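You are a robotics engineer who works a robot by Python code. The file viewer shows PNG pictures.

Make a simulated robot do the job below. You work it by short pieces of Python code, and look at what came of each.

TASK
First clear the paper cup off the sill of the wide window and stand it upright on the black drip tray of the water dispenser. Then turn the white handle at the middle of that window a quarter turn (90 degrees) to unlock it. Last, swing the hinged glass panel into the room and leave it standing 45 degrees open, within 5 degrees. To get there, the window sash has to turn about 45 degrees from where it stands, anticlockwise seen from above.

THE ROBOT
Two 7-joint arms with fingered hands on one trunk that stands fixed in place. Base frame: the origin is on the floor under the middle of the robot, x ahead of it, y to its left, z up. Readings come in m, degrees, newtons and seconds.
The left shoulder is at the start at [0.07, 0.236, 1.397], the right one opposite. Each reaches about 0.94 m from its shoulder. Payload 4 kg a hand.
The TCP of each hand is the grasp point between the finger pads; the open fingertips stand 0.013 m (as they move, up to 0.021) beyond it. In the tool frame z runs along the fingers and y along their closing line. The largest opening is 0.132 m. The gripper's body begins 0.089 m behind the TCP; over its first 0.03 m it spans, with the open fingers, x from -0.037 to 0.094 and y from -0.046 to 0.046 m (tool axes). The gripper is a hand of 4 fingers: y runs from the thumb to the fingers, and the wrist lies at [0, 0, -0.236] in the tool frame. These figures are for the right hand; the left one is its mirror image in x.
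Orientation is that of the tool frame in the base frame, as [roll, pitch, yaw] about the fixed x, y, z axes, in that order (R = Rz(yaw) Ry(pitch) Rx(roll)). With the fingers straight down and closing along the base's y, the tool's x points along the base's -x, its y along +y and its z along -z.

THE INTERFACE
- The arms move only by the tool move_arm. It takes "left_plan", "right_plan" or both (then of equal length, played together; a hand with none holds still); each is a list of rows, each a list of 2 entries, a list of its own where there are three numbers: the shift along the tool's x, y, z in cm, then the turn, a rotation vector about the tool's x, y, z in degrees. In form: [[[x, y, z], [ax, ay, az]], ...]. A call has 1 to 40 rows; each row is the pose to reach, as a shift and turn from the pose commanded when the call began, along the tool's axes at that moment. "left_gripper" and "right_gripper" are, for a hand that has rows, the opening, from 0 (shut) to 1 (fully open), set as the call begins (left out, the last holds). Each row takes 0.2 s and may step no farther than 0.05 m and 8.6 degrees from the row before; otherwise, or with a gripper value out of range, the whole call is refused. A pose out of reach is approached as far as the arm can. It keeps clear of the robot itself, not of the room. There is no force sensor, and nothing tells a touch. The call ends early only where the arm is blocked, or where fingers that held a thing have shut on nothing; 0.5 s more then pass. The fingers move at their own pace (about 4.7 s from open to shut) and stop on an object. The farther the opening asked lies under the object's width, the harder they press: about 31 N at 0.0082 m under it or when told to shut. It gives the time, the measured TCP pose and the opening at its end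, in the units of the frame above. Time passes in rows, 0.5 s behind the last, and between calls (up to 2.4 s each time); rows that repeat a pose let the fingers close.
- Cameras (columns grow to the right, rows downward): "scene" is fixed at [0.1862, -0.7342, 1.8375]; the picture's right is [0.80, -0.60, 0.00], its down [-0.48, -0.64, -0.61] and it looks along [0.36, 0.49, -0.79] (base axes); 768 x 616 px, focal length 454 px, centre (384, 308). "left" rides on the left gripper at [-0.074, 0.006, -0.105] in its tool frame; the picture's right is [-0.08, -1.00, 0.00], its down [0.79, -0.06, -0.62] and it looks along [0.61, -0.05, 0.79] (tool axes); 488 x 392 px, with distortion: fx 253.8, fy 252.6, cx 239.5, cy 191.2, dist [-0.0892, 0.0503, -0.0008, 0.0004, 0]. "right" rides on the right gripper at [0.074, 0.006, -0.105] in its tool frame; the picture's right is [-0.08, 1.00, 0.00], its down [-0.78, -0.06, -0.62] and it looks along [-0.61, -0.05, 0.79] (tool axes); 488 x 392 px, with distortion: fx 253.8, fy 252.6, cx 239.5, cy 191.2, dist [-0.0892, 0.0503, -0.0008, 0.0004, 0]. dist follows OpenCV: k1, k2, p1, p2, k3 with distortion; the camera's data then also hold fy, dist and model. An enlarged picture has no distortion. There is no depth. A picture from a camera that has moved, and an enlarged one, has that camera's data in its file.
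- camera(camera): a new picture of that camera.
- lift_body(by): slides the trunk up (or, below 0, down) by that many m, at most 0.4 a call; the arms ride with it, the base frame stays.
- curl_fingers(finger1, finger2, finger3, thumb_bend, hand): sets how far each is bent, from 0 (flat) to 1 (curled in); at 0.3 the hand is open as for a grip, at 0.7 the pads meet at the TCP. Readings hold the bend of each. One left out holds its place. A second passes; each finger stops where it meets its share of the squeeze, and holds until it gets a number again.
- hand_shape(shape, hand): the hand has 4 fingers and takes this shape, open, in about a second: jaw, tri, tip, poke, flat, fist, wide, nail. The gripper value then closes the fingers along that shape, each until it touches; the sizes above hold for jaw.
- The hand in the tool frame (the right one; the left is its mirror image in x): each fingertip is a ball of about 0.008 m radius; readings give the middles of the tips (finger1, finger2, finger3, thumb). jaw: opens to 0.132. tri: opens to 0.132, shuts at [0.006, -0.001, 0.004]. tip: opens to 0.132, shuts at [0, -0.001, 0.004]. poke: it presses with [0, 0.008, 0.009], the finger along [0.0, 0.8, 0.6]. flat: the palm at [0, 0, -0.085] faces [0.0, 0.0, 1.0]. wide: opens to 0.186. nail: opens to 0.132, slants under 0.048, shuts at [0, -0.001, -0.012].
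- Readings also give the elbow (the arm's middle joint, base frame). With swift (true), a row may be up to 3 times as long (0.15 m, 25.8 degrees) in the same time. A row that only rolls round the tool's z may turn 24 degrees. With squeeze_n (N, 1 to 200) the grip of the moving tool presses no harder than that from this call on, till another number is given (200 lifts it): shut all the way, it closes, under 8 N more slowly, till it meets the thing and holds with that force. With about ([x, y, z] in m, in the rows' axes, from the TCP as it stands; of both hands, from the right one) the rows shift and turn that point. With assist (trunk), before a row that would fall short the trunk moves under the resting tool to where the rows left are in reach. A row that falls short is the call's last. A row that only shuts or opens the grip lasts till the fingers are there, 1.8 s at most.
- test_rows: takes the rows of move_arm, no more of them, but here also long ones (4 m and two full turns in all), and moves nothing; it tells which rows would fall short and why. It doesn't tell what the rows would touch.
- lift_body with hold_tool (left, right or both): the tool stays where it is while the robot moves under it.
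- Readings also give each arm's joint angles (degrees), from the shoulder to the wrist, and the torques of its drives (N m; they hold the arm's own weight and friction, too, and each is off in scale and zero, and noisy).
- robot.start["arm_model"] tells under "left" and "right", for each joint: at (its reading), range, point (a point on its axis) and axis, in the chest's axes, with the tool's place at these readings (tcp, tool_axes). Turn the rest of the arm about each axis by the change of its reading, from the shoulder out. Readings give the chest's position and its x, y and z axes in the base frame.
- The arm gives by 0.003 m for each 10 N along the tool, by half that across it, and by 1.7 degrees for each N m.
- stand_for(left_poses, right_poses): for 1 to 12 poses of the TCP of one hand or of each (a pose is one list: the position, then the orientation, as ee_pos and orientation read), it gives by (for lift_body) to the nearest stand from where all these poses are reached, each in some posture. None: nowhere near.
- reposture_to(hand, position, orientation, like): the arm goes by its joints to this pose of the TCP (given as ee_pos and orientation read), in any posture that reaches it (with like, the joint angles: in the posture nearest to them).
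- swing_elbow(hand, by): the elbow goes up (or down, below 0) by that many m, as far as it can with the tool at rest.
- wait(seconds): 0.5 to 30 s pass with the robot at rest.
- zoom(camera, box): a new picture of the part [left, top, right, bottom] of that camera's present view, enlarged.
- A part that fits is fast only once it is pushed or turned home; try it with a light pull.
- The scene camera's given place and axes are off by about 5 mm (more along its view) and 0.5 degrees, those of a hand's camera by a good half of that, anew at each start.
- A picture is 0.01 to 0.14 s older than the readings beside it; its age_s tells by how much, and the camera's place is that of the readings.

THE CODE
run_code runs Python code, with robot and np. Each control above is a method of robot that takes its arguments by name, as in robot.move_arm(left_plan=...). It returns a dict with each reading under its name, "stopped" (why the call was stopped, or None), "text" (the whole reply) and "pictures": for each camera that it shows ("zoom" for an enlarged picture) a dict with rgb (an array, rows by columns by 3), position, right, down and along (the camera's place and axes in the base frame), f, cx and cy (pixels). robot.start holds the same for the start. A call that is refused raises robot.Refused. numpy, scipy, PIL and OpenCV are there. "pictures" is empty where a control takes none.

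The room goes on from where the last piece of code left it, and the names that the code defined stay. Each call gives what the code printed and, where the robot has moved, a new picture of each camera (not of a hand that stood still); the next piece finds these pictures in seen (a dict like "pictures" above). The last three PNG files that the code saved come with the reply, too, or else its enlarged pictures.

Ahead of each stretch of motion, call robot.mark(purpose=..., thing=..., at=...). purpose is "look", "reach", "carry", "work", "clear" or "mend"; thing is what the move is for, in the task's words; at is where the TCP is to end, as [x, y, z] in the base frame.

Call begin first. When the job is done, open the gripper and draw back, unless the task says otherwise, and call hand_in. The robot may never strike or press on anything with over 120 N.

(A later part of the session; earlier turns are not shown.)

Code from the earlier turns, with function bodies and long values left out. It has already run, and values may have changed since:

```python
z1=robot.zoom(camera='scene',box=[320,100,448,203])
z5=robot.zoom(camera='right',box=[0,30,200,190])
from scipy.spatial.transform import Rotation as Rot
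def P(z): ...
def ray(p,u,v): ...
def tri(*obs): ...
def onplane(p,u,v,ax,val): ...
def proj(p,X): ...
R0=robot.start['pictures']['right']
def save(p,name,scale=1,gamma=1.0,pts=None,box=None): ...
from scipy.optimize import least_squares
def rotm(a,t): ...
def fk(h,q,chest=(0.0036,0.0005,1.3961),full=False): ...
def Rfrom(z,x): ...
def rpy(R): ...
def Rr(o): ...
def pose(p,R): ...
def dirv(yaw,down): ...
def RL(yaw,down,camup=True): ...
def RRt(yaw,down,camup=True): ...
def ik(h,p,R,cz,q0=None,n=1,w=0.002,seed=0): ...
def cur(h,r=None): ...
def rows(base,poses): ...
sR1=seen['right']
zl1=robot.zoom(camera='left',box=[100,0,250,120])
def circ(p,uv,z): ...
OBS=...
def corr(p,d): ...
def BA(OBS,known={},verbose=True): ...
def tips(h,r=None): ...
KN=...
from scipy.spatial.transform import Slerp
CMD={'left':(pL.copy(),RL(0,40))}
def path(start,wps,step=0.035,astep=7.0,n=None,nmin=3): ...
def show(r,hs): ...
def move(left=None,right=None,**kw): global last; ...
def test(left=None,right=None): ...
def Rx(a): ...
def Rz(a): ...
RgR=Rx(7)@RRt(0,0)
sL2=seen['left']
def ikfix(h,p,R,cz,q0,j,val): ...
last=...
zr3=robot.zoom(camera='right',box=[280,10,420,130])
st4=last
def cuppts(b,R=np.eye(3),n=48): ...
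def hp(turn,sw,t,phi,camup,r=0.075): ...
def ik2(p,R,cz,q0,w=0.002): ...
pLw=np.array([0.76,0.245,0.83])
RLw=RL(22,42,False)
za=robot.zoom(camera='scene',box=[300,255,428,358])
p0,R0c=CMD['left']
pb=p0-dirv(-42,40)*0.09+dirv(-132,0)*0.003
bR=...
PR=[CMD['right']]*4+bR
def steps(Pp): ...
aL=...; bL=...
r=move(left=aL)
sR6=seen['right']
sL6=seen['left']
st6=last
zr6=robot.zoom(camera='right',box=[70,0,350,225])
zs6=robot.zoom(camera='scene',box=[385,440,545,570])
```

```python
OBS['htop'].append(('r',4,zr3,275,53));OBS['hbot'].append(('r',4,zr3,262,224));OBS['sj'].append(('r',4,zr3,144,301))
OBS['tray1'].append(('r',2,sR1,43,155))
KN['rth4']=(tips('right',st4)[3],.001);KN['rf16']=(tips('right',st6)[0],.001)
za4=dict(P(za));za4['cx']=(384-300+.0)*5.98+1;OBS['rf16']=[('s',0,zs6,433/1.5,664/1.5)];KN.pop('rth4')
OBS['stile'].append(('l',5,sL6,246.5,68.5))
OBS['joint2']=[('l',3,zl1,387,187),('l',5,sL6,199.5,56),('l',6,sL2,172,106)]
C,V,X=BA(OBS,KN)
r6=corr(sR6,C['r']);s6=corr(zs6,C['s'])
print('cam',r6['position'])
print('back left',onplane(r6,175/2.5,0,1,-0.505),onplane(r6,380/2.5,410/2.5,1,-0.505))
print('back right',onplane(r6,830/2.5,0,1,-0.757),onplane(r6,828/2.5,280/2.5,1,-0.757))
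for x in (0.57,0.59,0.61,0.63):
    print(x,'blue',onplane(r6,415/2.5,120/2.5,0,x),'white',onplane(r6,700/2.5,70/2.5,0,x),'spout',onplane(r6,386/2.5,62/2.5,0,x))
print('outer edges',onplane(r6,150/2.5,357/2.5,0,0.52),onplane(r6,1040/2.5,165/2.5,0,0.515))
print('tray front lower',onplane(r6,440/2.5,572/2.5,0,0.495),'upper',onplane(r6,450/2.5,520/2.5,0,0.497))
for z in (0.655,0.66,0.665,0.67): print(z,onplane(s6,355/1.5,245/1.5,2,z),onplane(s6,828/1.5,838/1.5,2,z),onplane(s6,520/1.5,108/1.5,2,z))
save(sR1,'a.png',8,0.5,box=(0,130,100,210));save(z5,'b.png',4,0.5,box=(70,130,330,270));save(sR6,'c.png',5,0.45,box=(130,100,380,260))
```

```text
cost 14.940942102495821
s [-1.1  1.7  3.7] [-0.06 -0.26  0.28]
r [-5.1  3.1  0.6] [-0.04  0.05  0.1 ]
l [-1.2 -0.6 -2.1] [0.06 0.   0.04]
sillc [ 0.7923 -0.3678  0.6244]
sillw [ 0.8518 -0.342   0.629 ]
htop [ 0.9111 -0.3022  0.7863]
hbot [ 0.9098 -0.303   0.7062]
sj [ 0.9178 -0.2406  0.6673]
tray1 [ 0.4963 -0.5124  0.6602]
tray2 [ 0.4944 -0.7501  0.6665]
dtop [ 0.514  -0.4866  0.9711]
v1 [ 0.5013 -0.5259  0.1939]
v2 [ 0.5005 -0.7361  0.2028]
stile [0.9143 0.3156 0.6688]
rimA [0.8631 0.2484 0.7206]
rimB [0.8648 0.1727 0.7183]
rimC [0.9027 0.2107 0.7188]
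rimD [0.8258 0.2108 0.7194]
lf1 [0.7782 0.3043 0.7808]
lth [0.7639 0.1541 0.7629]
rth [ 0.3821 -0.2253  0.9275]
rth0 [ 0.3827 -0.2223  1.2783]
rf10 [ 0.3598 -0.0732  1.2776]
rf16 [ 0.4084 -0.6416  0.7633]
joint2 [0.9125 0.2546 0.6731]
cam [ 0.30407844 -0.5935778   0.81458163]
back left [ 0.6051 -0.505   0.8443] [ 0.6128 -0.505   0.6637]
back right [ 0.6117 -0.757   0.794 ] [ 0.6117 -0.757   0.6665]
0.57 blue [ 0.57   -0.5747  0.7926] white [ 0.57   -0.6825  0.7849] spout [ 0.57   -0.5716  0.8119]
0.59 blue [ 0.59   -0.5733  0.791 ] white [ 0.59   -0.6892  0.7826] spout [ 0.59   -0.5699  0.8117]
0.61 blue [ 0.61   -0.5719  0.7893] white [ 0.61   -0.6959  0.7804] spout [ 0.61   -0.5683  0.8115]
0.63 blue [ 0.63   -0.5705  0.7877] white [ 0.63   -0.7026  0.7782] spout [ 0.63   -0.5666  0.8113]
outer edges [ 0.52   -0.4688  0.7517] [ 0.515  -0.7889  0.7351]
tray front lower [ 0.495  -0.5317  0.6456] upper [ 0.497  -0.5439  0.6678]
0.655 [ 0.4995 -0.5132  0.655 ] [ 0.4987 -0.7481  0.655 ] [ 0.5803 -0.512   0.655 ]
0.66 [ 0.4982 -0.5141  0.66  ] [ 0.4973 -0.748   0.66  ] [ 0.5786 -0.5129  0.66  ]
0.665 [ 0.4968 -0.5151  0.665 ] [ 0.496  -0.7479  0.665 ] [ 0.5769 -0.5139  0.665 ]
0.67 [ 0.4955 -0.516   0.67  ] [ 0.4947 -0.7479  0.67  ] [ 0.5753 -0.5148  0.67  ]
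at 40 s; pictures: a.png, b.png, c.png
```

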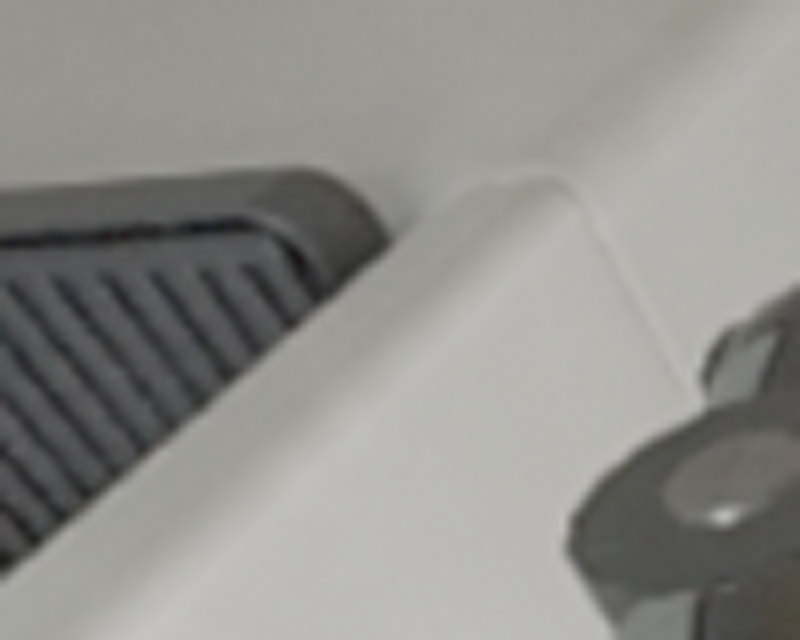

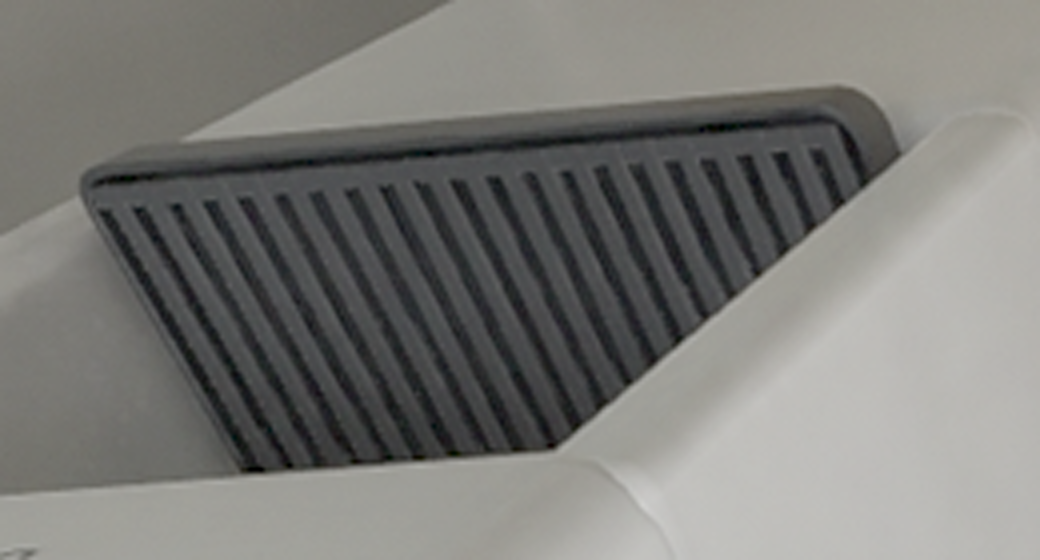

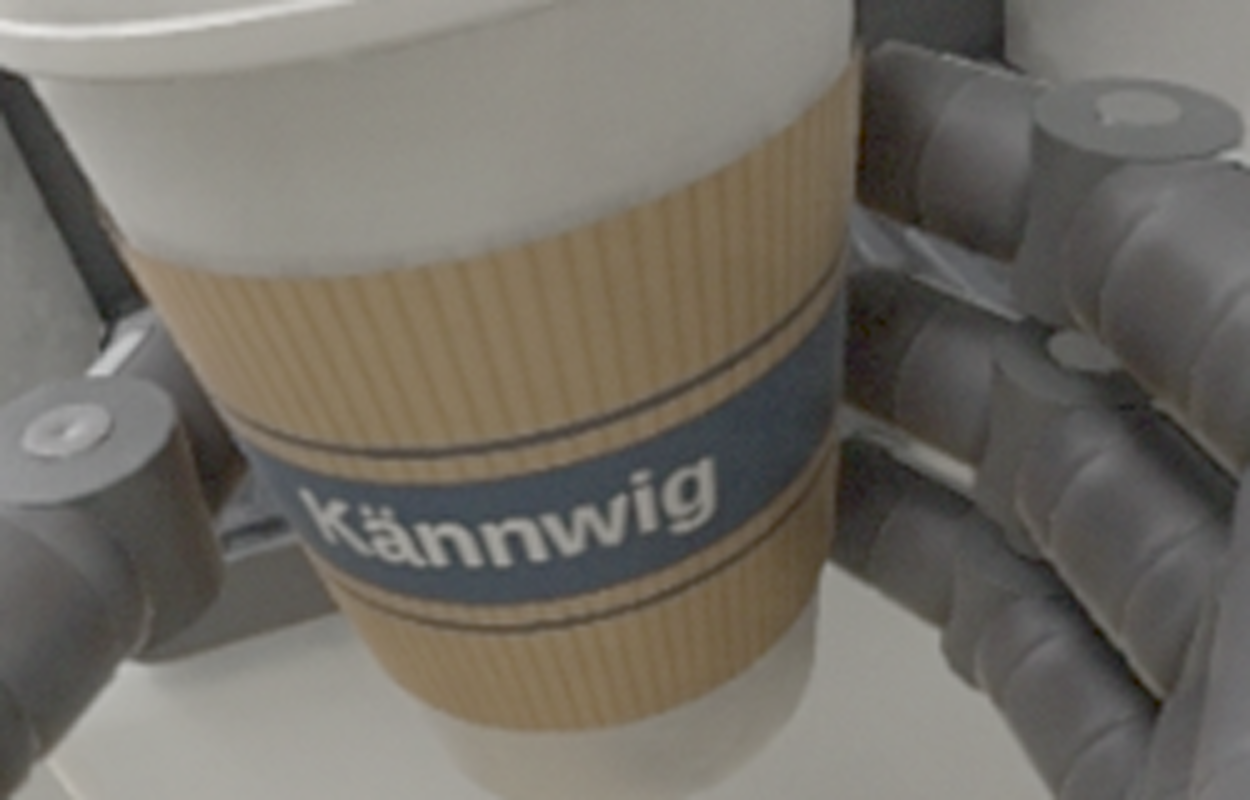

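```python
rimS6=np.array([(244,520),(370,397),(493,530),(365,658),(280,437),(455,432),(459,618),(280,615)])/1.5
botS6=np.array([(342,513),(418,590),(290,535),(397,535),(271,572),(408,627)])/1.5
rimR6=np.array([(199,385),(330,408),(600,363),(800,290),(908,205),(800,171),(600,199),(400,258),(260,322)])/2.2
baseR6=np.array([(549,628),(580,651),(630,657),(680,643),(715,615),(731,585)])/2.5
def fitcup(cr):
    rr=corr(sR6,cr);rz=corr(zr6,cr)
    def f(x):
        b=x[:3];R=Rot.from_rotvec([x[3],x[4],0]).as_matrix()@Rz(-12);ss=corr(zs6,C['s']+np.r_[x[7],x[8],0,0,0,0]);out=[]
        for p,uv,h,ra,rb in((ss,rimS6,x[9],x[5],x[6]),(ss,botS6,0.005,x[10],x[10]),(rz,rimR6,x[9],x[5],x[6]),(rr,baseR6,0,0.026,0.026)):
            a=np.linspace(0,2*np.pi,720);pts=proj(p,np.c_[ra*np.cos(a),rb*np.sin(a),0*a+h]@R.T+b)
            for q in uv:
                i=np.argmin(np.linalg.norm(pts[:-1]-q,axis=1));t=pts[i+1]-pts[i];t/=np.linalg.norm(t);d=q-pts[i];out.append(d[0]*t[1]-d[1]*t[0])
        return np.r_[out,x[7]/.004,x[8]/.004,(x[9]-.092)/.002]
    s=least_squares(f,[0.411,-0.606,0.70,0,0,0.04,0.037,0,0,0.092,0.025],x_scale=0.001,diff_step=None);x=s.x
    print('base',x[:3].round(4),'tilt',np.degrees(x[3:5]).round(1),'r',x[5:7].round(4),'sc',x[7:9].round(4),'h',x[9].round(4),round(s.cost,1),'| tray top',onplane(rr,450/2.5,520/2.5,0,0.497),'centre y',(onplane(rr,150/2.5,357/2.5,0,0.52)[1]+onplane(rr,1040/2.5,165/2.5,0,0.515)[1])/2)
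    return x
for cr in (np.zeros(6),C['r'],C['r']*[0,1,1,1,1,1]): xc=fitcup(cr)
save(R0,'a.png',2.5,0.5,pts=tips('right',robot.start))
```

```text
base [ 0.4109 -0.6061  0.7076] tilt [0.1 0.3] r [0.038 0.036] sc [0.001  0.0015] h 0.0893 18.9 | tray top [ 0.497  -0.5496  0.6699] centre y -0.634
base [ 0.4109 -0.6005  0.7052] tilt [0.2 0.3] r [0.0381 0.0362] sc [-0.0027 -0.0028] h 0.0897 18.0 | tray top [ 0.497  -0.5439  0.6678] centre y -0.62885
base [ 0.4098 -0.6053  0.7044] tilt [0.2 0.3] r [0.0381 0.0361] sc [-0.0005  0.0023] h 0.0896 18.1 | tray top [ 0.497  -0.5485  0.666 ] centre y -0.63385
at 40 s; pictures: a.png
```

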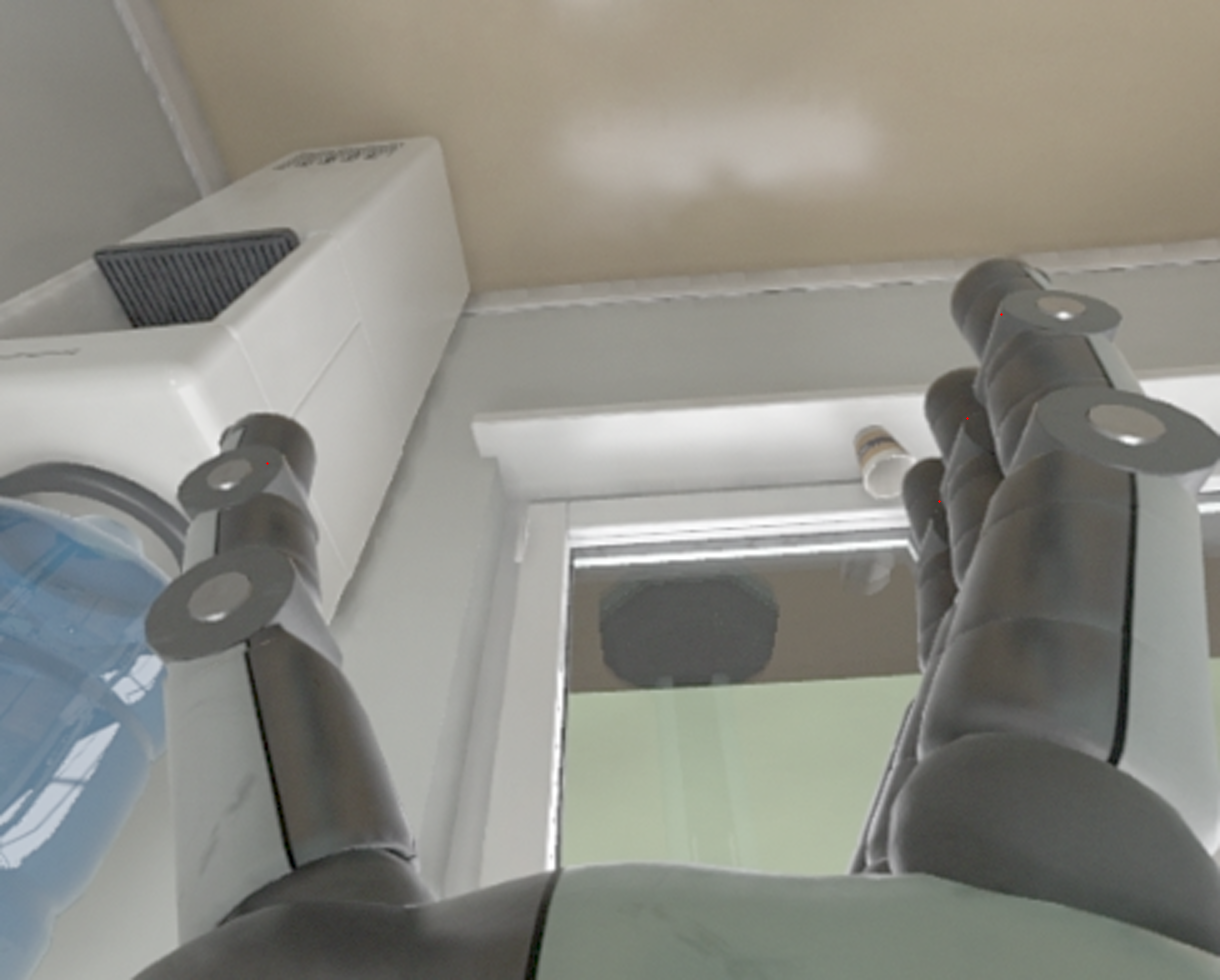

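```python
RT=Rz(-8)@RgR;pT=np.array([0.541,-0.631,0.715])
robot.mark(purpose='carry',thing='paper cup',at=[0.541,-0.631,0.707])
pp=path(CMD['right'],[(np.array([0.49,-0.629,0.728]),RT),(pT,RT)],step=0.02)
move(right=pp)
sR7=last['pictures']['right']
zs7=robot.zoom(camera='scene',box=[410,440,545,570]);zr7=robot.zoom(camera='right',box=[150,170,390,350])
save(zs7,'a.png',1.5,0.6);save(zr7,'b.png',2.4,0.45);save(sR7,'c.png',2.5,0.45)
```

```text
t 41.9 stopped None chest [0.0028, 0.0, 1.0471]
right [ 0.5411 -0.6322  0.7157] [-89.3, -82.9, -98.7] err [ 0.1 -1.2  0.7] [ 0.1 -0.1 -0. ] open 0.0535 [0.56, 0.56, 0.57, 0.51]
  q [-26.5, 39.8, 23.5, 89.9, 0.5, 14.7, 141.9] tau [1.62, 19.59, 6.54, 6.72, 0.98, 0.26, 0.06] elbow [-0.0204, -0.4695, 0.8016]
  tips [[0.0231, 0.0324, 0.0045], [-0.0004, 0.0311, 0.0051], [-0.0235, 0.0295, 0.0039], [0.0001, -0.0397, 0.0032]]
right joints allow a turn about the tool's z of : [80.0, -350.0]
Traceback (most recent call last):
  File "code40", line 6, in <module>
    sR7=last['pictures']['right']
        ~~~~~~~~~~~~~~~~^^^^^^^^^
KeyError: 'right'
at 42 s; pictures: scene, right
```

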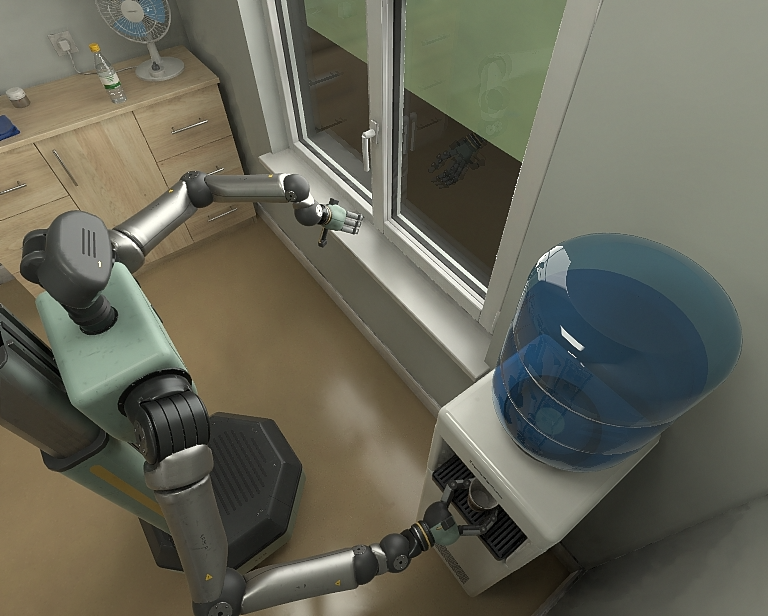

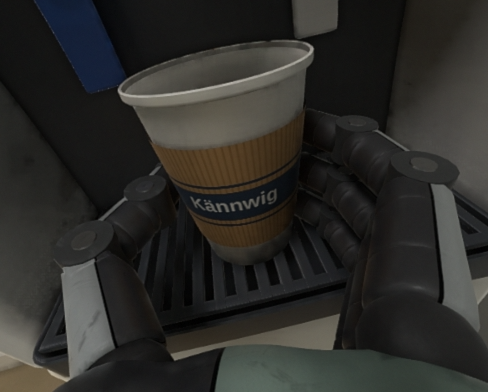

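```python
sR7=seen['right']
zs7=robot.zoom(camera='scene',box=[410,440,545,570]);zr7=robot.zoom(camera='right',box=[130,170,370,350])
save(zs7,'a.png',1.5,0.6);save(zr7,'b.png',2.4,0.45);save(sR7,'c.png',2.5,0.45)
```

```text
at 42 s; pictures: a.png, b.png, c.png
```

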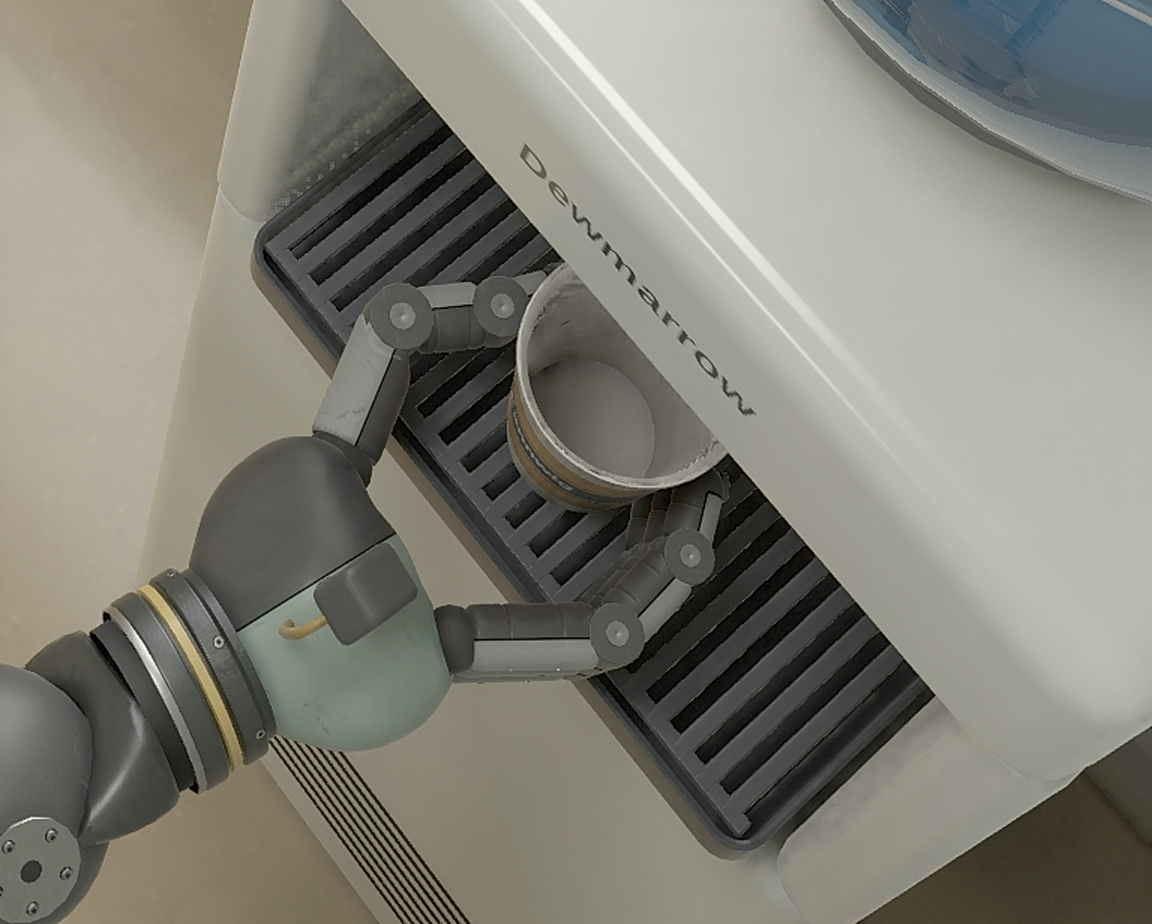

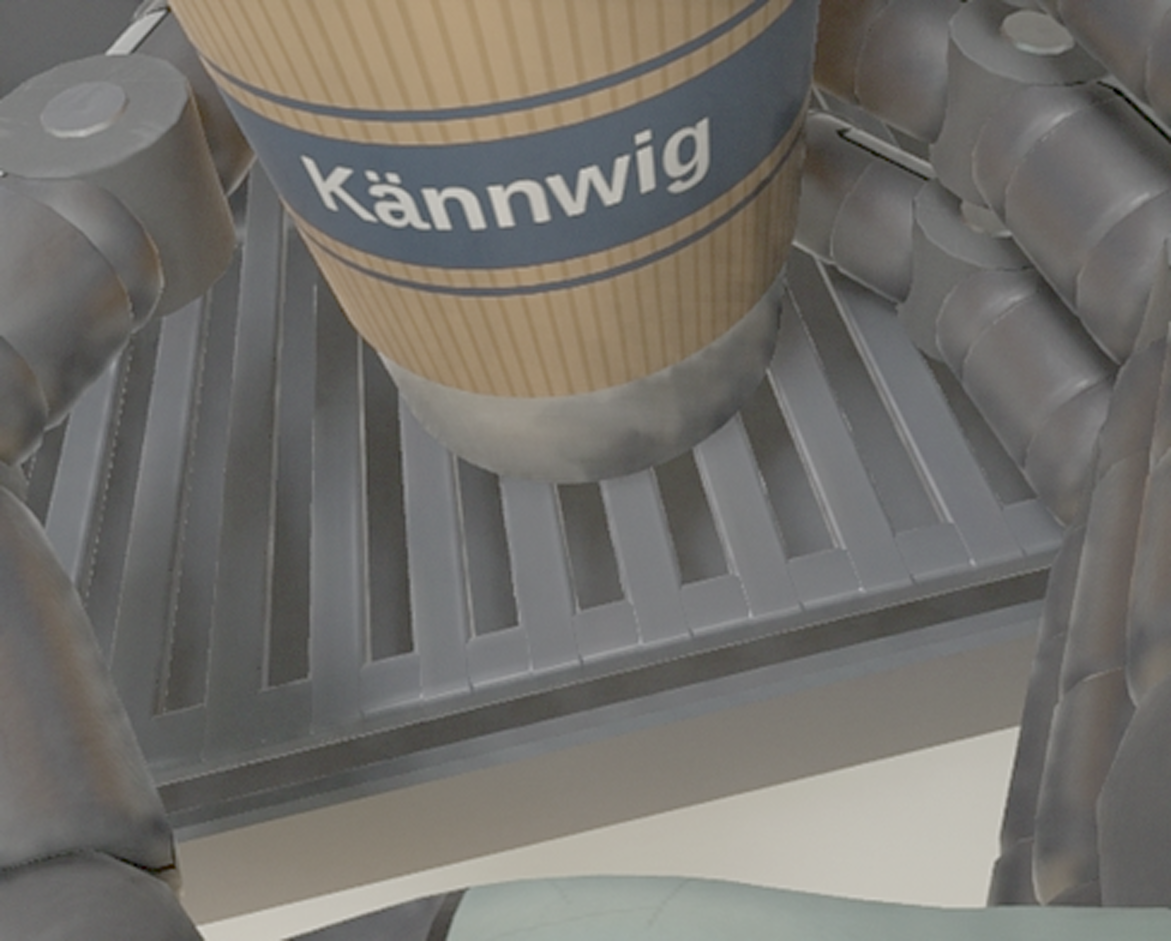

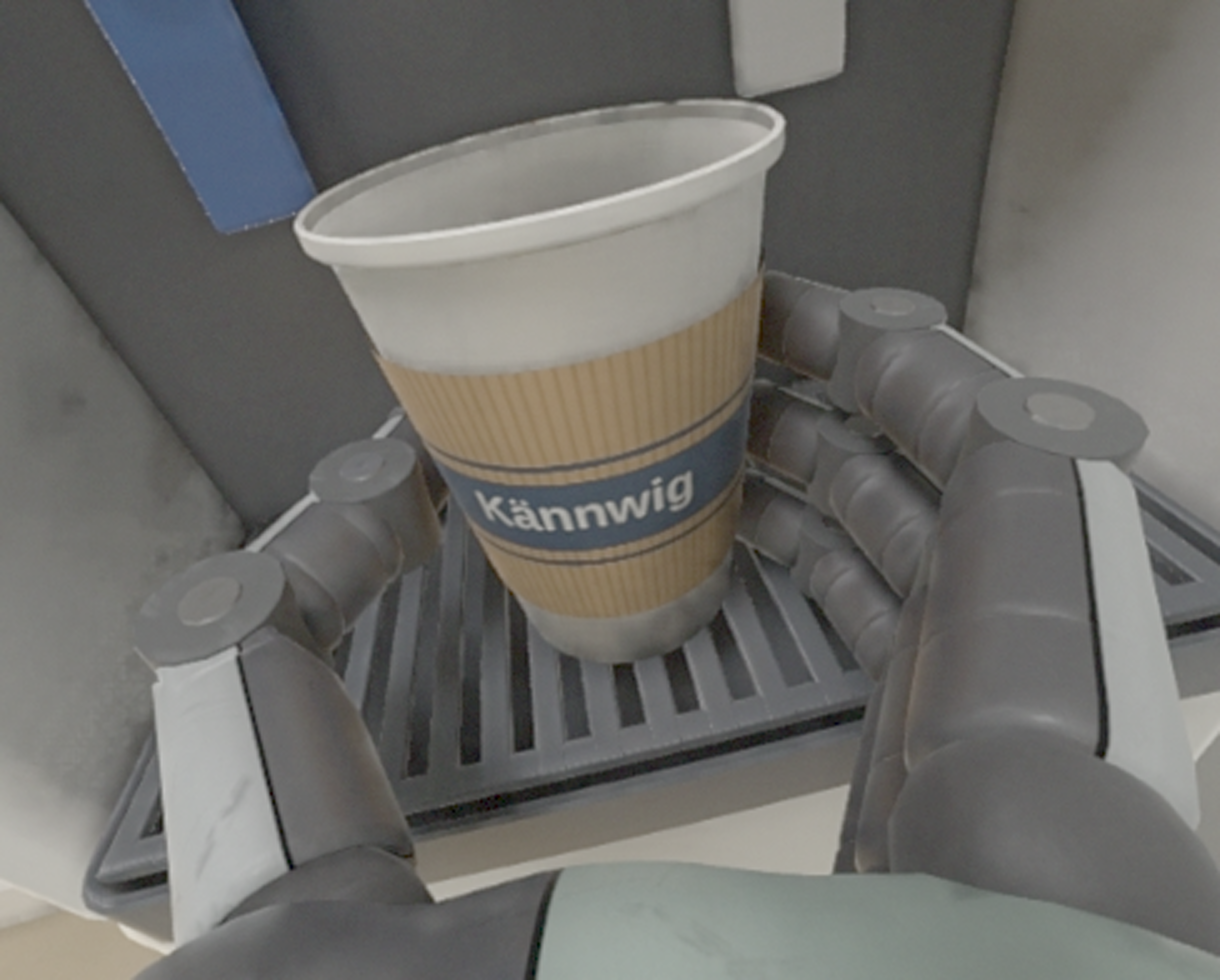

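```python
a=onplane(s6,379/1.5,248/1.5,2,0.666);b=onplane(s6,810/1.5,785/1.5,2,0.666);print('pitch scene',np.linalg.norm(a-b)/19,a,b)
cr=C['r']*[0,0.5,1,1,1,1]
r7=corr(zr7,cr)
for z in (0.66,0.664,0.668,0.672):
    a=onplane(r7,158/2.4,714/2.4,2,z);b=onplane(r7,1003/2.4,507/2.4,2,z);print(z,np.linalg.norm(a-b)/8,a,b)
base7=np.array([(410,410),(455,455),(500,475),(560,484),(620,477),(690,451),(740,412),(768,367)])/2.4
for z in (0.67,0.674,0.678): print(z,circ(r7,base7,z))
rim7=np.array([(294,225),(380,238),(520,217),(680,175),(785,125),(700,99),(560,112),(400,157)])/2.5
for z in (0.762,0.766,0.77): print(z,circ(corr(sR7,cr),rim7,z))
for x in (0.495,0.499,0.503): print(x,onplane(corr(sR6,cr),450/2.5,520/2.5,0,x),onplane(r7,620/2.4,680/2.4,0,x))
print(onplane(corr(sR7,cr),268/2.5,220/2.5,1,-0.577),onplane(corr(sR7,cr),792/2.5,86/2.5,1,-0.692))
```

```text
pitch scene 0.011184255108270279 [ 0.5027 -0.5212  0.666 ] [ 0.5021 -0.7337  0.666 ]
0.66 0.012300006351624381 [ 0.5073 -0.5739  0.66  ] [ 0.5072 -0.6723  0.66  ]
0.664 0.011900006565124247 [ 0.5049 -0.5758  0.664 ] [ 0.5048 -0.671   0.664 ]
0.668 0.011512506786100057 [ 0.5025 -0.5777  0.668 ] [ 0.5024 -0.6698  0.668 ]
0.672 0.011112507030368977 [ 0.5001 -0.5796  0.672 ] [ 0.5    -0.6685  0.672 ]
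0.67 (array([ 0.5413, -0.6317]), np.float64(0.0252), np.float64(0.0002))
0.674 (array([ 0.5375, -0.6317]), np.float64(0.0243), np.float64(0.0002))
0.678 (array([ 0.5336, -0.6318]), np.float64(0.0234), np.float64(0.0002))
0.762 (array([ 0.5748, -0.6331]), np.float64(0.05), np.float64(0.0069))
0.766 (array([ 0.5493, -0.633 ]), np.float64(0.041), np.float64(0.0056))
0.77 (array([ 0.5238, -0.633 ]), np.float64(0.032), np.float64(0.0044))
0.495 [ 0.495  -0.5497  0.6694] [ 0.495  -0.6264  0.6663]
0.499 [ 0.499  -0.5487  0.6664] [ 0.499  -0.626   0.6588]
0.503 [ 0.503  -0.5476  0.6633] [ 0.503  -0.6256  0.6512]
[ 0.578  -0.577   0.7619] [ 0.5812 -0.692   0.7614]
at 42 s; pictures: none, as the robot has not moved
```

```python
pRout=np.array([0.41,-0.612,0.735])
robot.mark(purpose='clear',thing='paper cup',at=pRout.tolist())
move(right=[CMD['right']],right_gripper=0.72)
zs8=robot.zoom(camera='scene',box=[410,440,545,570])
```

```text
t 44.0 stopped None chest [0.0027, 0.0003, 1.0471]
right [ 0.5393 -0.6314  0.7159] [-91.2, -83.2, -96.7] err [-1.7 -0.4  0.9] [-0.2  0.2  0.1] open 0.0975 [0.41, 0.41, 0.38, 0.41]
  q [-26.7, 40.0, 23.5, 90.1, 0.4, 14.4, 141.7] tau [0.98, 18.66, 6.42, 5.32, 0.92, -0.07, 0.12] elbow [-0.0205, -0.4697, 0.8048]
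  tips [[0.0226, 0.0541, 0.0059], [0.0, 0.0555, 0.0052], [-0.0236, 0.0606, 0.0046], [0.0006, -0.0571, 0.0043]]
right joints allow a turn about the tool's z of : [80.0, -350.0]
at 44 s; pictures: scene, right, 149_zoom.png
```

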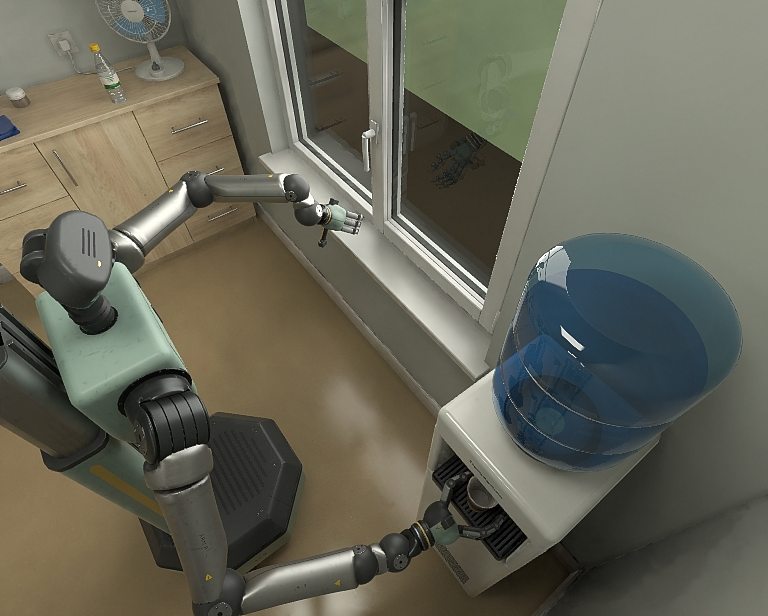

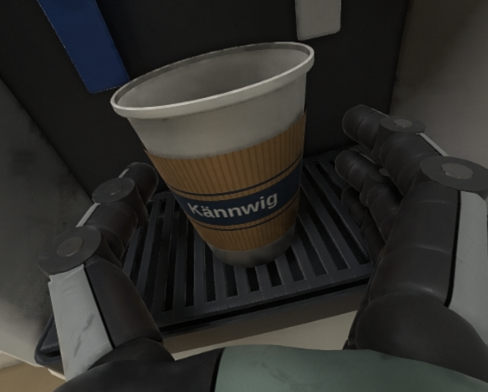

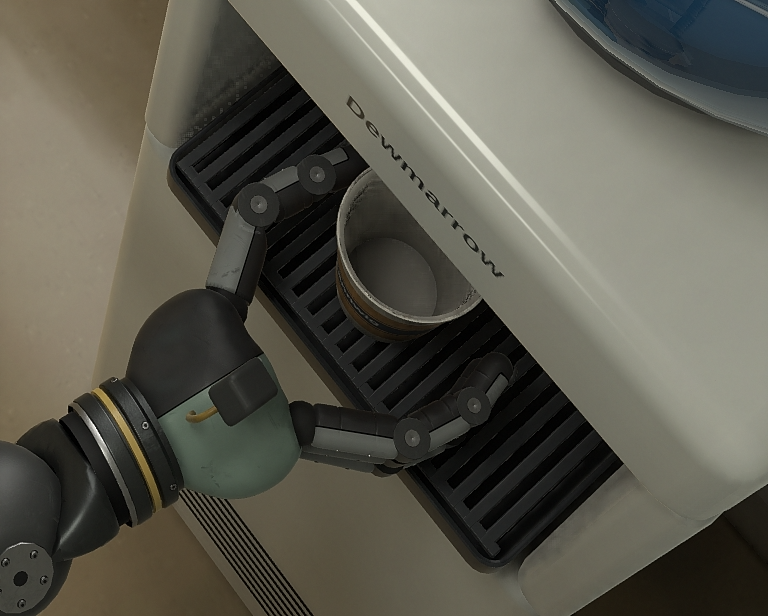

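```python
d=dirv(-8,0)
pp=[(pT-d*s+[0,0,h],RT) for s,h in ((0.001,0.005),(0.010,0.008),(0.03,0.010),(0.058,0.013),(0.088,0.016),(0.115,0.019),(0.132,0.02))]
move(right=pp)
zs8=robot.zoom(camera='scene',box=[410,440,545,570]);zl8=robot.zoom(camera='left',box=[180,285,265,353]);sL8=robot.camera(camera='left')['pictures']['left'];st8=last
```

```text
t 45.8 stopped None chest [0.0022, -0.002, 1.0461]
right [ 0.4102 -0.6128  0.7361] [-91.8, -82.9, -96.4] err [-0.1 -0.2  1.1] [ 0.1  0.2 -0.2] open 0.0953 [0.41, 0.41, 0.41, 0.41]
  q [-50.8, 31.3, 36.9, 106.4, 2.3, 19.2, 144.6] tau [-2.21, 13.22, 7.46, 6.48, 1.79, 0.88, -0.03] elbow [-0.1374, -0.4311, 0.8468]
  tips [[0.0226, 0.0541, 0.0059], [0.0, 0.0555, 0.0052], [-0.0235, 0.0565, 0.0053], [0.0006, -0.0571, 0.0043]]
right joints allow a turn about the tool's z of : [50.0, -330.0]
at 46 s; pictures: scene, right, 152_zoom.png, 153_zoom.png
```

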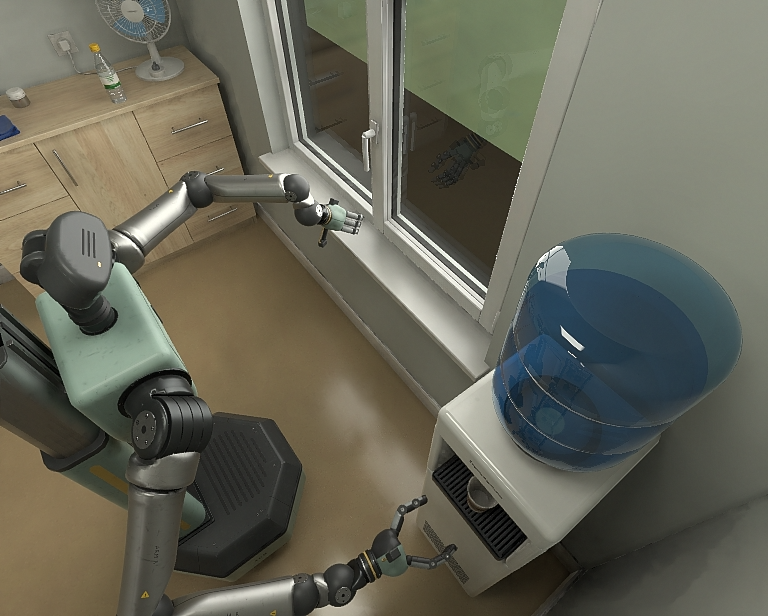

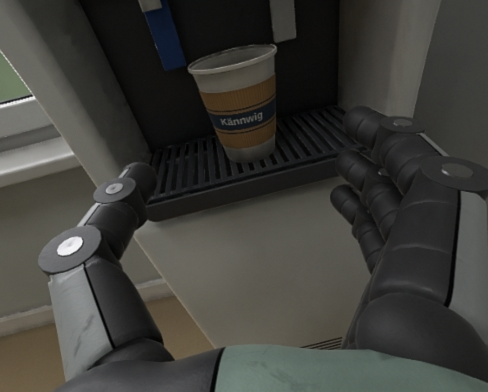

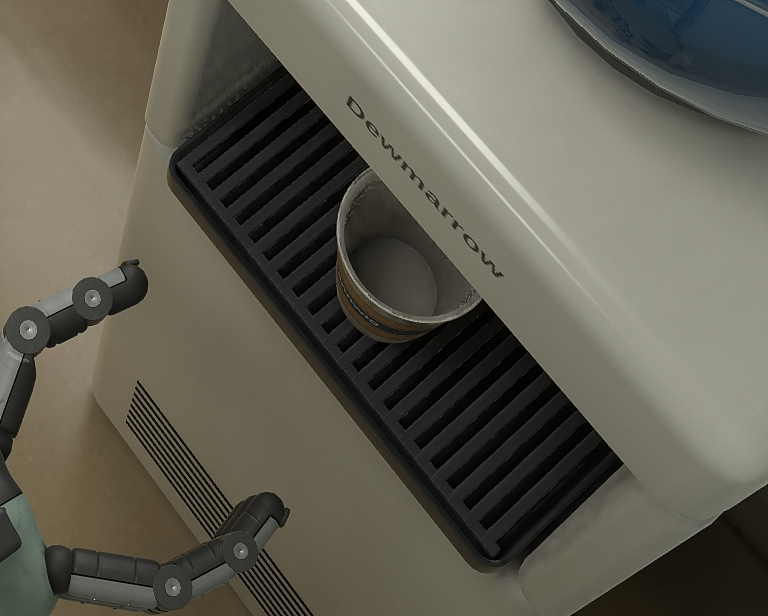

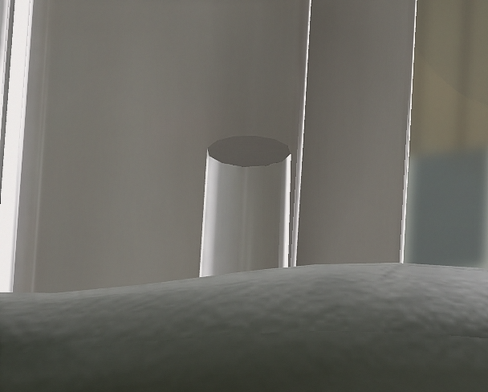

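```python
z1c=corr(z1,C['s'])
print('tip',tri((z1c,281,419),(corr(zl8,C['l']),249,151)))
print(onplane(corr(zl8,C['l']),207,151,2,0.955),onplane(corr(zl8,C['l']),291,151,2,0.955))
print(onplane(z1c,316,197,0,0.903),onplane(z1c,267,213,0,0.864))
piv=np.array([0.866,0.284,1.074]);hinge=np.array([0.912,-0.301,0])
for by in (0.22,0.28,0.33):
  for t,phi in ((35,20),(35,30),(42,15),(42,28),(50,10),(50,25)):
    ps=[hp(0,0,t,phi,False)]+[hp(a,0,t,phi,False) for a in (22,45,68,90)]+[hp(90,a,t,phi,False) for a in (10,20,30,35,40,43,46,49)]
    ps=[(p-[0,0,by],R) for p,R in ps]
    print(by,t,phi,robot.test_rows(left_plan=rows(CMD['left'],ps))['text'].split('\n')[0][:170])
```

```text
tip (array([0.8754, 0.2881, 0.9458]), [0.0011, 0.0011])
[0.9007 0.2889 0.955 ] [0.8959 0.3045 0.955 ]
[0.903  0.2905 1.0651] [0.864  0.2773 1.0775]
0.22 35 20 left hand would fall short: row 12, 13 (row 12: joint 6 at its end (1 is at the shoulder); short by 0.014 m and 2.0 degrees; the last pose is in reach with the trunk move
0.22 35 30 left hand would fall short: row 13 (row 13: joint 6 at its end (1 is at the shoulder); short by 0.027 m and 3.0 degrees; the last pose is in reach with the trunk moved by
0.22 42 15 left hand would fall short: row 13 (row 13: the arm would meet the robot's body; short by 0.027 m and 3.0 degrees; the last pose is in reach with the trunk moved by 0.1 m
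0.22 42 28 every row is in reach
0.22 50 10 left hand would fall short: row 13 (row 13: the arm would meet the robot's body; short by 0.008 m and 1.0 degrees; the last pose is in reach with the trunk moved by -0.05
0.22 50 25 left hand would fall short: row 13 (row 13: the arm would meet the robot's body; short by 0.017 m and 2.0 degrees; another posture of the arm reaches the last pose; with 
0.28 35 20 left hand would fall short: row 12, 13 (row 12: the arm would meet the robot's body; short by 0.012 m and 1.0 degrees; the last pose is in reach with the trunk moved by 0
0.28 35 30 left hand would fall short: row 13 (row 13: joint 6 at its end (1 is at the shoulder); short by 0.013 m and 1.0 degrees; the last pose is in reach with the trunk moved by
0.28 42 15 every row is in reach
0.28 42 28 left hand would fall short: row 13 (row 13: the arm would meet the robot's body; short by 0.023 m and 3.0 degrees; another posture of the arm reaches the last pose; with 
0.28 50 10 every row is in reach
0.28 50 25 every row is in reach
0.33 35 20 left hand would fall short: row 13 (row 13: the arm would meet the robot's body; short by 0.013 m and 2.0 degrees; the last pose is in reach with the trunk moved by 0.05 
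0.33 35 30 left hand would fall short: row 12, 13 (row 12: the arm would meet the robot's body; short by 0.003 m and 0.0 degrees; another posture of the arm reaches the last pose; w
0.33 42 15 every row is in reach
0.33 42 28 every row is in reach
0.33 50 10 left hand would fall short: row 5 (row 5: the arm is stretched; short by 0.014 m and 11.0 degrees; another posture of the arm reaches the last pose; with assist the robot
0.33 50 25 left hand would fall short: row 5 (row 5: the arm is stretched; short by 0.01 m and 7.0 degrees; another posture of the arm reaches the last pose; with assist the robot l
at 46 s; pictures: scene
```

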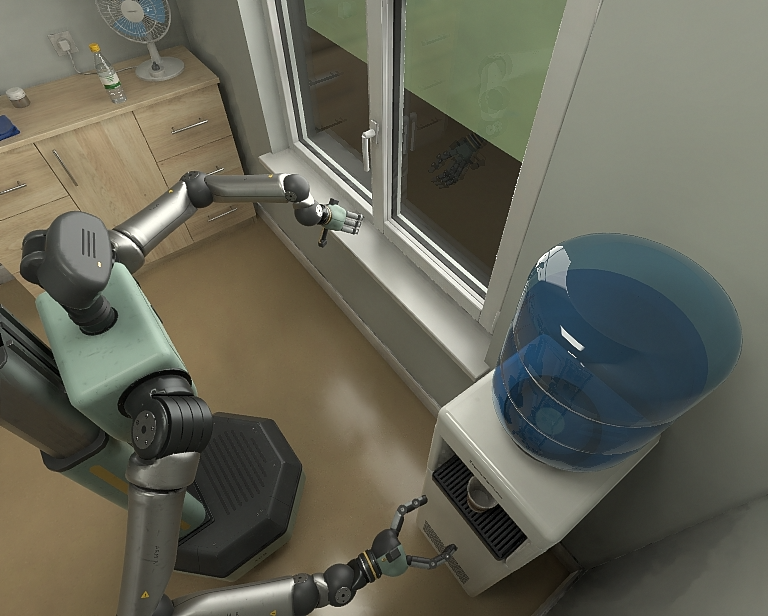

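```python
robot.mark(purpose='reach',thing='white handle',at=[0.871,0.287,1.0])
last=robot.lift_body(by=0.32)
for h in CMD: CMD[h]=(CMD[h][0]+[0,0,0.32],CMD[h][1])
show(last,['left','right']);st9=last
zl9=robot.zoom(camera='left',box=[130,0,310,145])
zs9=robot.zoom(camera='scene',box=[290,85,418,188])
```

```text
t 50.3 stopped None chest [0.0032, -0.001, 1.3655]
left [0.762  0.2464 1.1482] [179.9, -47.7, 22.1] err [ 2.   1.4 -1.8] [-0.2  0.3  0. ] open 0.0551 [0.53, 0.53, 0.53, 0.53]
  q [87.1, 32.6, -82.0, 82.7, -76.1, -47.8, 62.9] tau [31.28, 0.38, 12.54, 1.5, 0.47, -0.43, 0.0] elbow [0.3783, 0.3952, 1.3588]
  tips [[-0.0225, 0.0349, 0.0053], [-0.0001, 0.0349, 0.0049], [0.0225, 0.0346, 0.0053], [-0.0003, -0.0379, 0.0045]]
right [ 0.4117 -0.6146  1.0537] [-91.2, -82.8, -96.9] err [ 1.4 -2.  -1.3] [ 0.2  0.1 -0.1] open 0.0953 [0.41, 0.41, 0.41, 0.41]
  q [-50.4, 31.2, 36.9, 106.0, 2.0, 19.4, 144.4] tau [-2.89, 12.36, 7.83, 7.04, 1.66, 0.71, 0.09] elbow [-0.1363, -0.4301, 1.167]
  tips [[0.0226, 0.0541, 0.0059], [0.0, 0.0555, 0.0052], [-0.0235, 0.0565, 0.0053], [0.0006, -0.0571, 0.0043]]
at 50 s; pictures: scene, right, left, 176_zoom.png, 177_zoom.png
```

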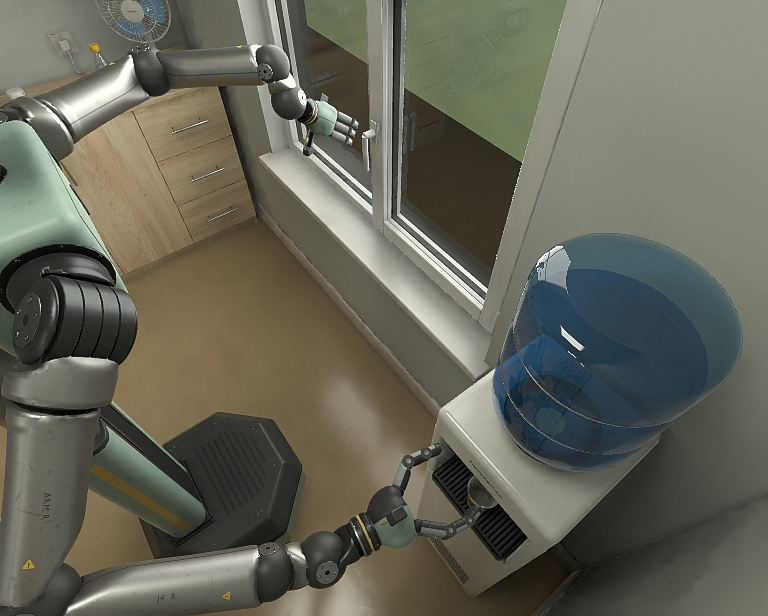

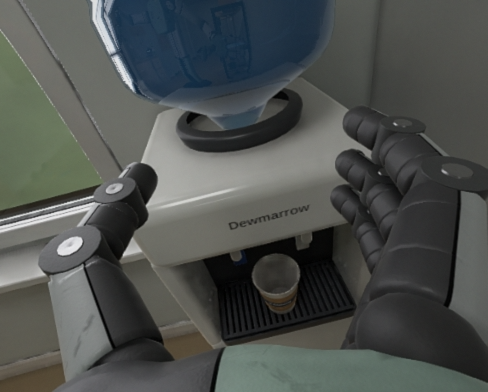

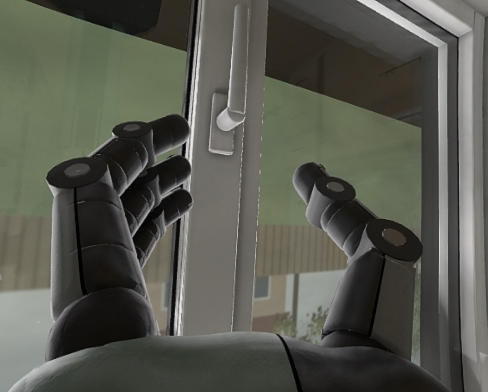

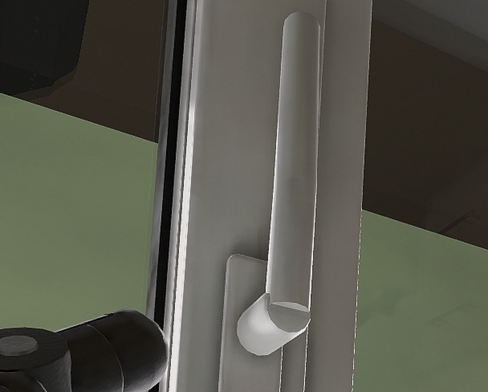

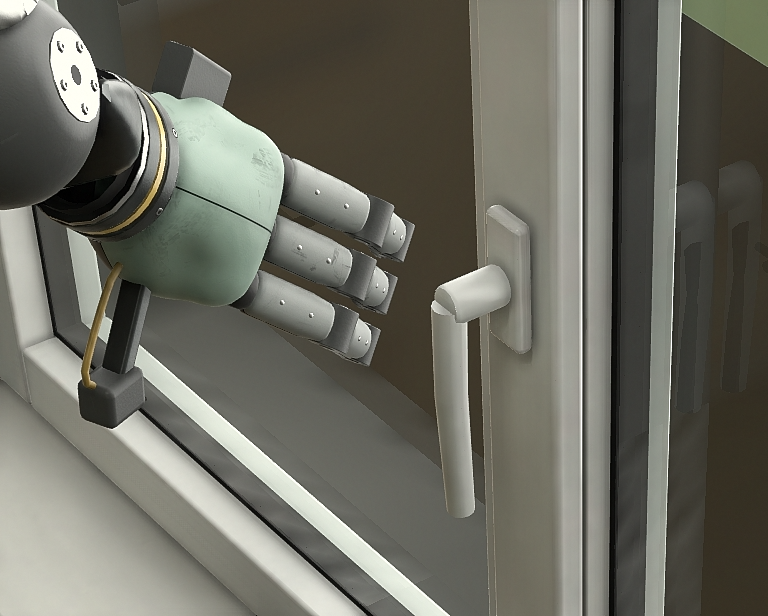

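```python
sL9=seen['left'];sR9=seen['right']
zl9b=robot.zoom(camera='left',box=[178,82,278,162])
save(zl9b,'a.png',2,0.8);save(z1,'b.png',3,0.8,box=(210,100,400,440))
```

```text
at 50 s; pictures: a.png, b.png
```

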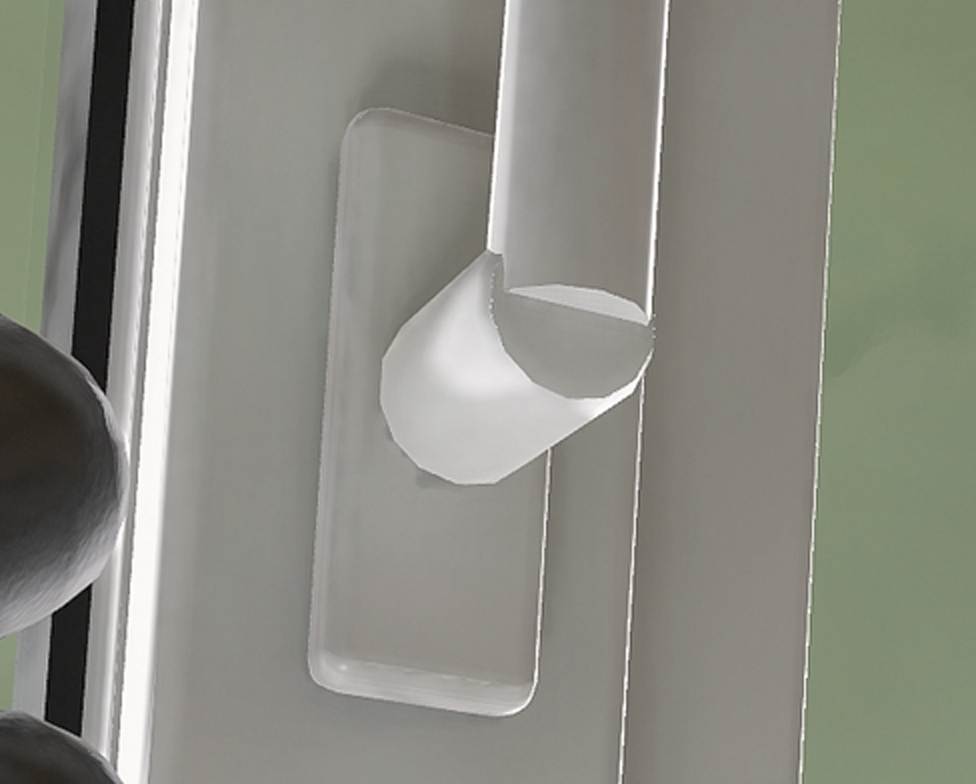

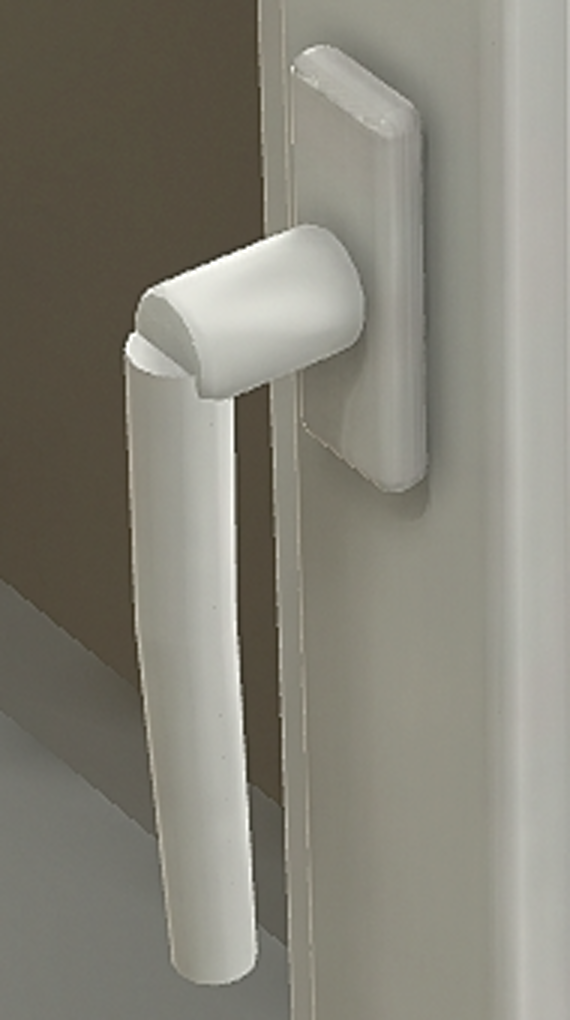

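```python
b3=lambda u,v:(210+u/3,100+v/3)
OBS['pivend']=[('s',0,z1,*b3(171,346)),('l',7,zl9b,573/2,315/2)]
OBS['pivbase']=[('s',0,z1,*b3(326,287)),('l',7,zl9b,468/2,393/2)]
OBS['plateTR']=[('s',0,z1,*b3(383,135)),('l',7,zl9b,340/2,655/2)]
OBS['tip']=[('s',0,z1,*b3(213,961)),('l',7,zl9,301,26),('l',8,zl8,249,151)]
C,V,X=BA(OBS,KN,verbose=False)
print(C)
for k in ('pivend','pivbase','plateTR','tip','htop','hbot','sj','stile','joint2'): print(k,X[k].round(4))
l9=corr(zl9,C['l']+V[7]);z1c=corr(z1,C['s'])
print('tip by left only',tri((l9,301,26),(corr(zl8,C['l']+V[8]),249,151)))
print('width',onplane(l9,274,200,0,0.869),onplane(l9,316,200,0,0.869))
for u,v in((181,450),(188,630),(198,780),(207,880)): print(onplane(z1c,*b3(u,v),1,X['pivend'][1]))
```

```text
{'s': array([-0.00114396,  0.00175735,  0.00369301, -0.00104546, -0.00444836,
        0.00525738]), 'r': array([-0.00493938,  0.00310346,  0.00067567, -0.0007069 ,  0.00066108,
        0.00213797]), 'l': array([-8.39738481e-04, -1.40856406e-04, -3.34531001e-03,  7.88250572e-04,
        1.18210146e-04, -9.99336782e-05])}
pivend [0.8719 0.2886 1.0674]
pivbase [0.9044 0.2895 1.0657]
plateTR [0.9076 0.2768 1.0983]
tip [0.8749 0.2878 0.9463]
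htop [ 0.9111 -0.3024  0.7862]
hbot [ 0.9098 -0.3031  0.7061]
sj [ 0.9178 -0.2407  0.6672]
stile [0.9148 0.316  0.6683]
joint2 [0.9125 0.2545 0.673 ]
tip by left only (array([0.8752, 0.2878, 0.9463]), [0.0001, 0.0001])
width [0.869  0.2783 1.0268] [0.869  0.2962 1.0215]
[0.8729 0.2886 1.0479]
[0.8727 0.2886 1.0136]
[0.8734 0.2886 0.9836]
[0.8744 0.2886 0.9627]
at 50 s; pictures: none, as the robot has not moved
```

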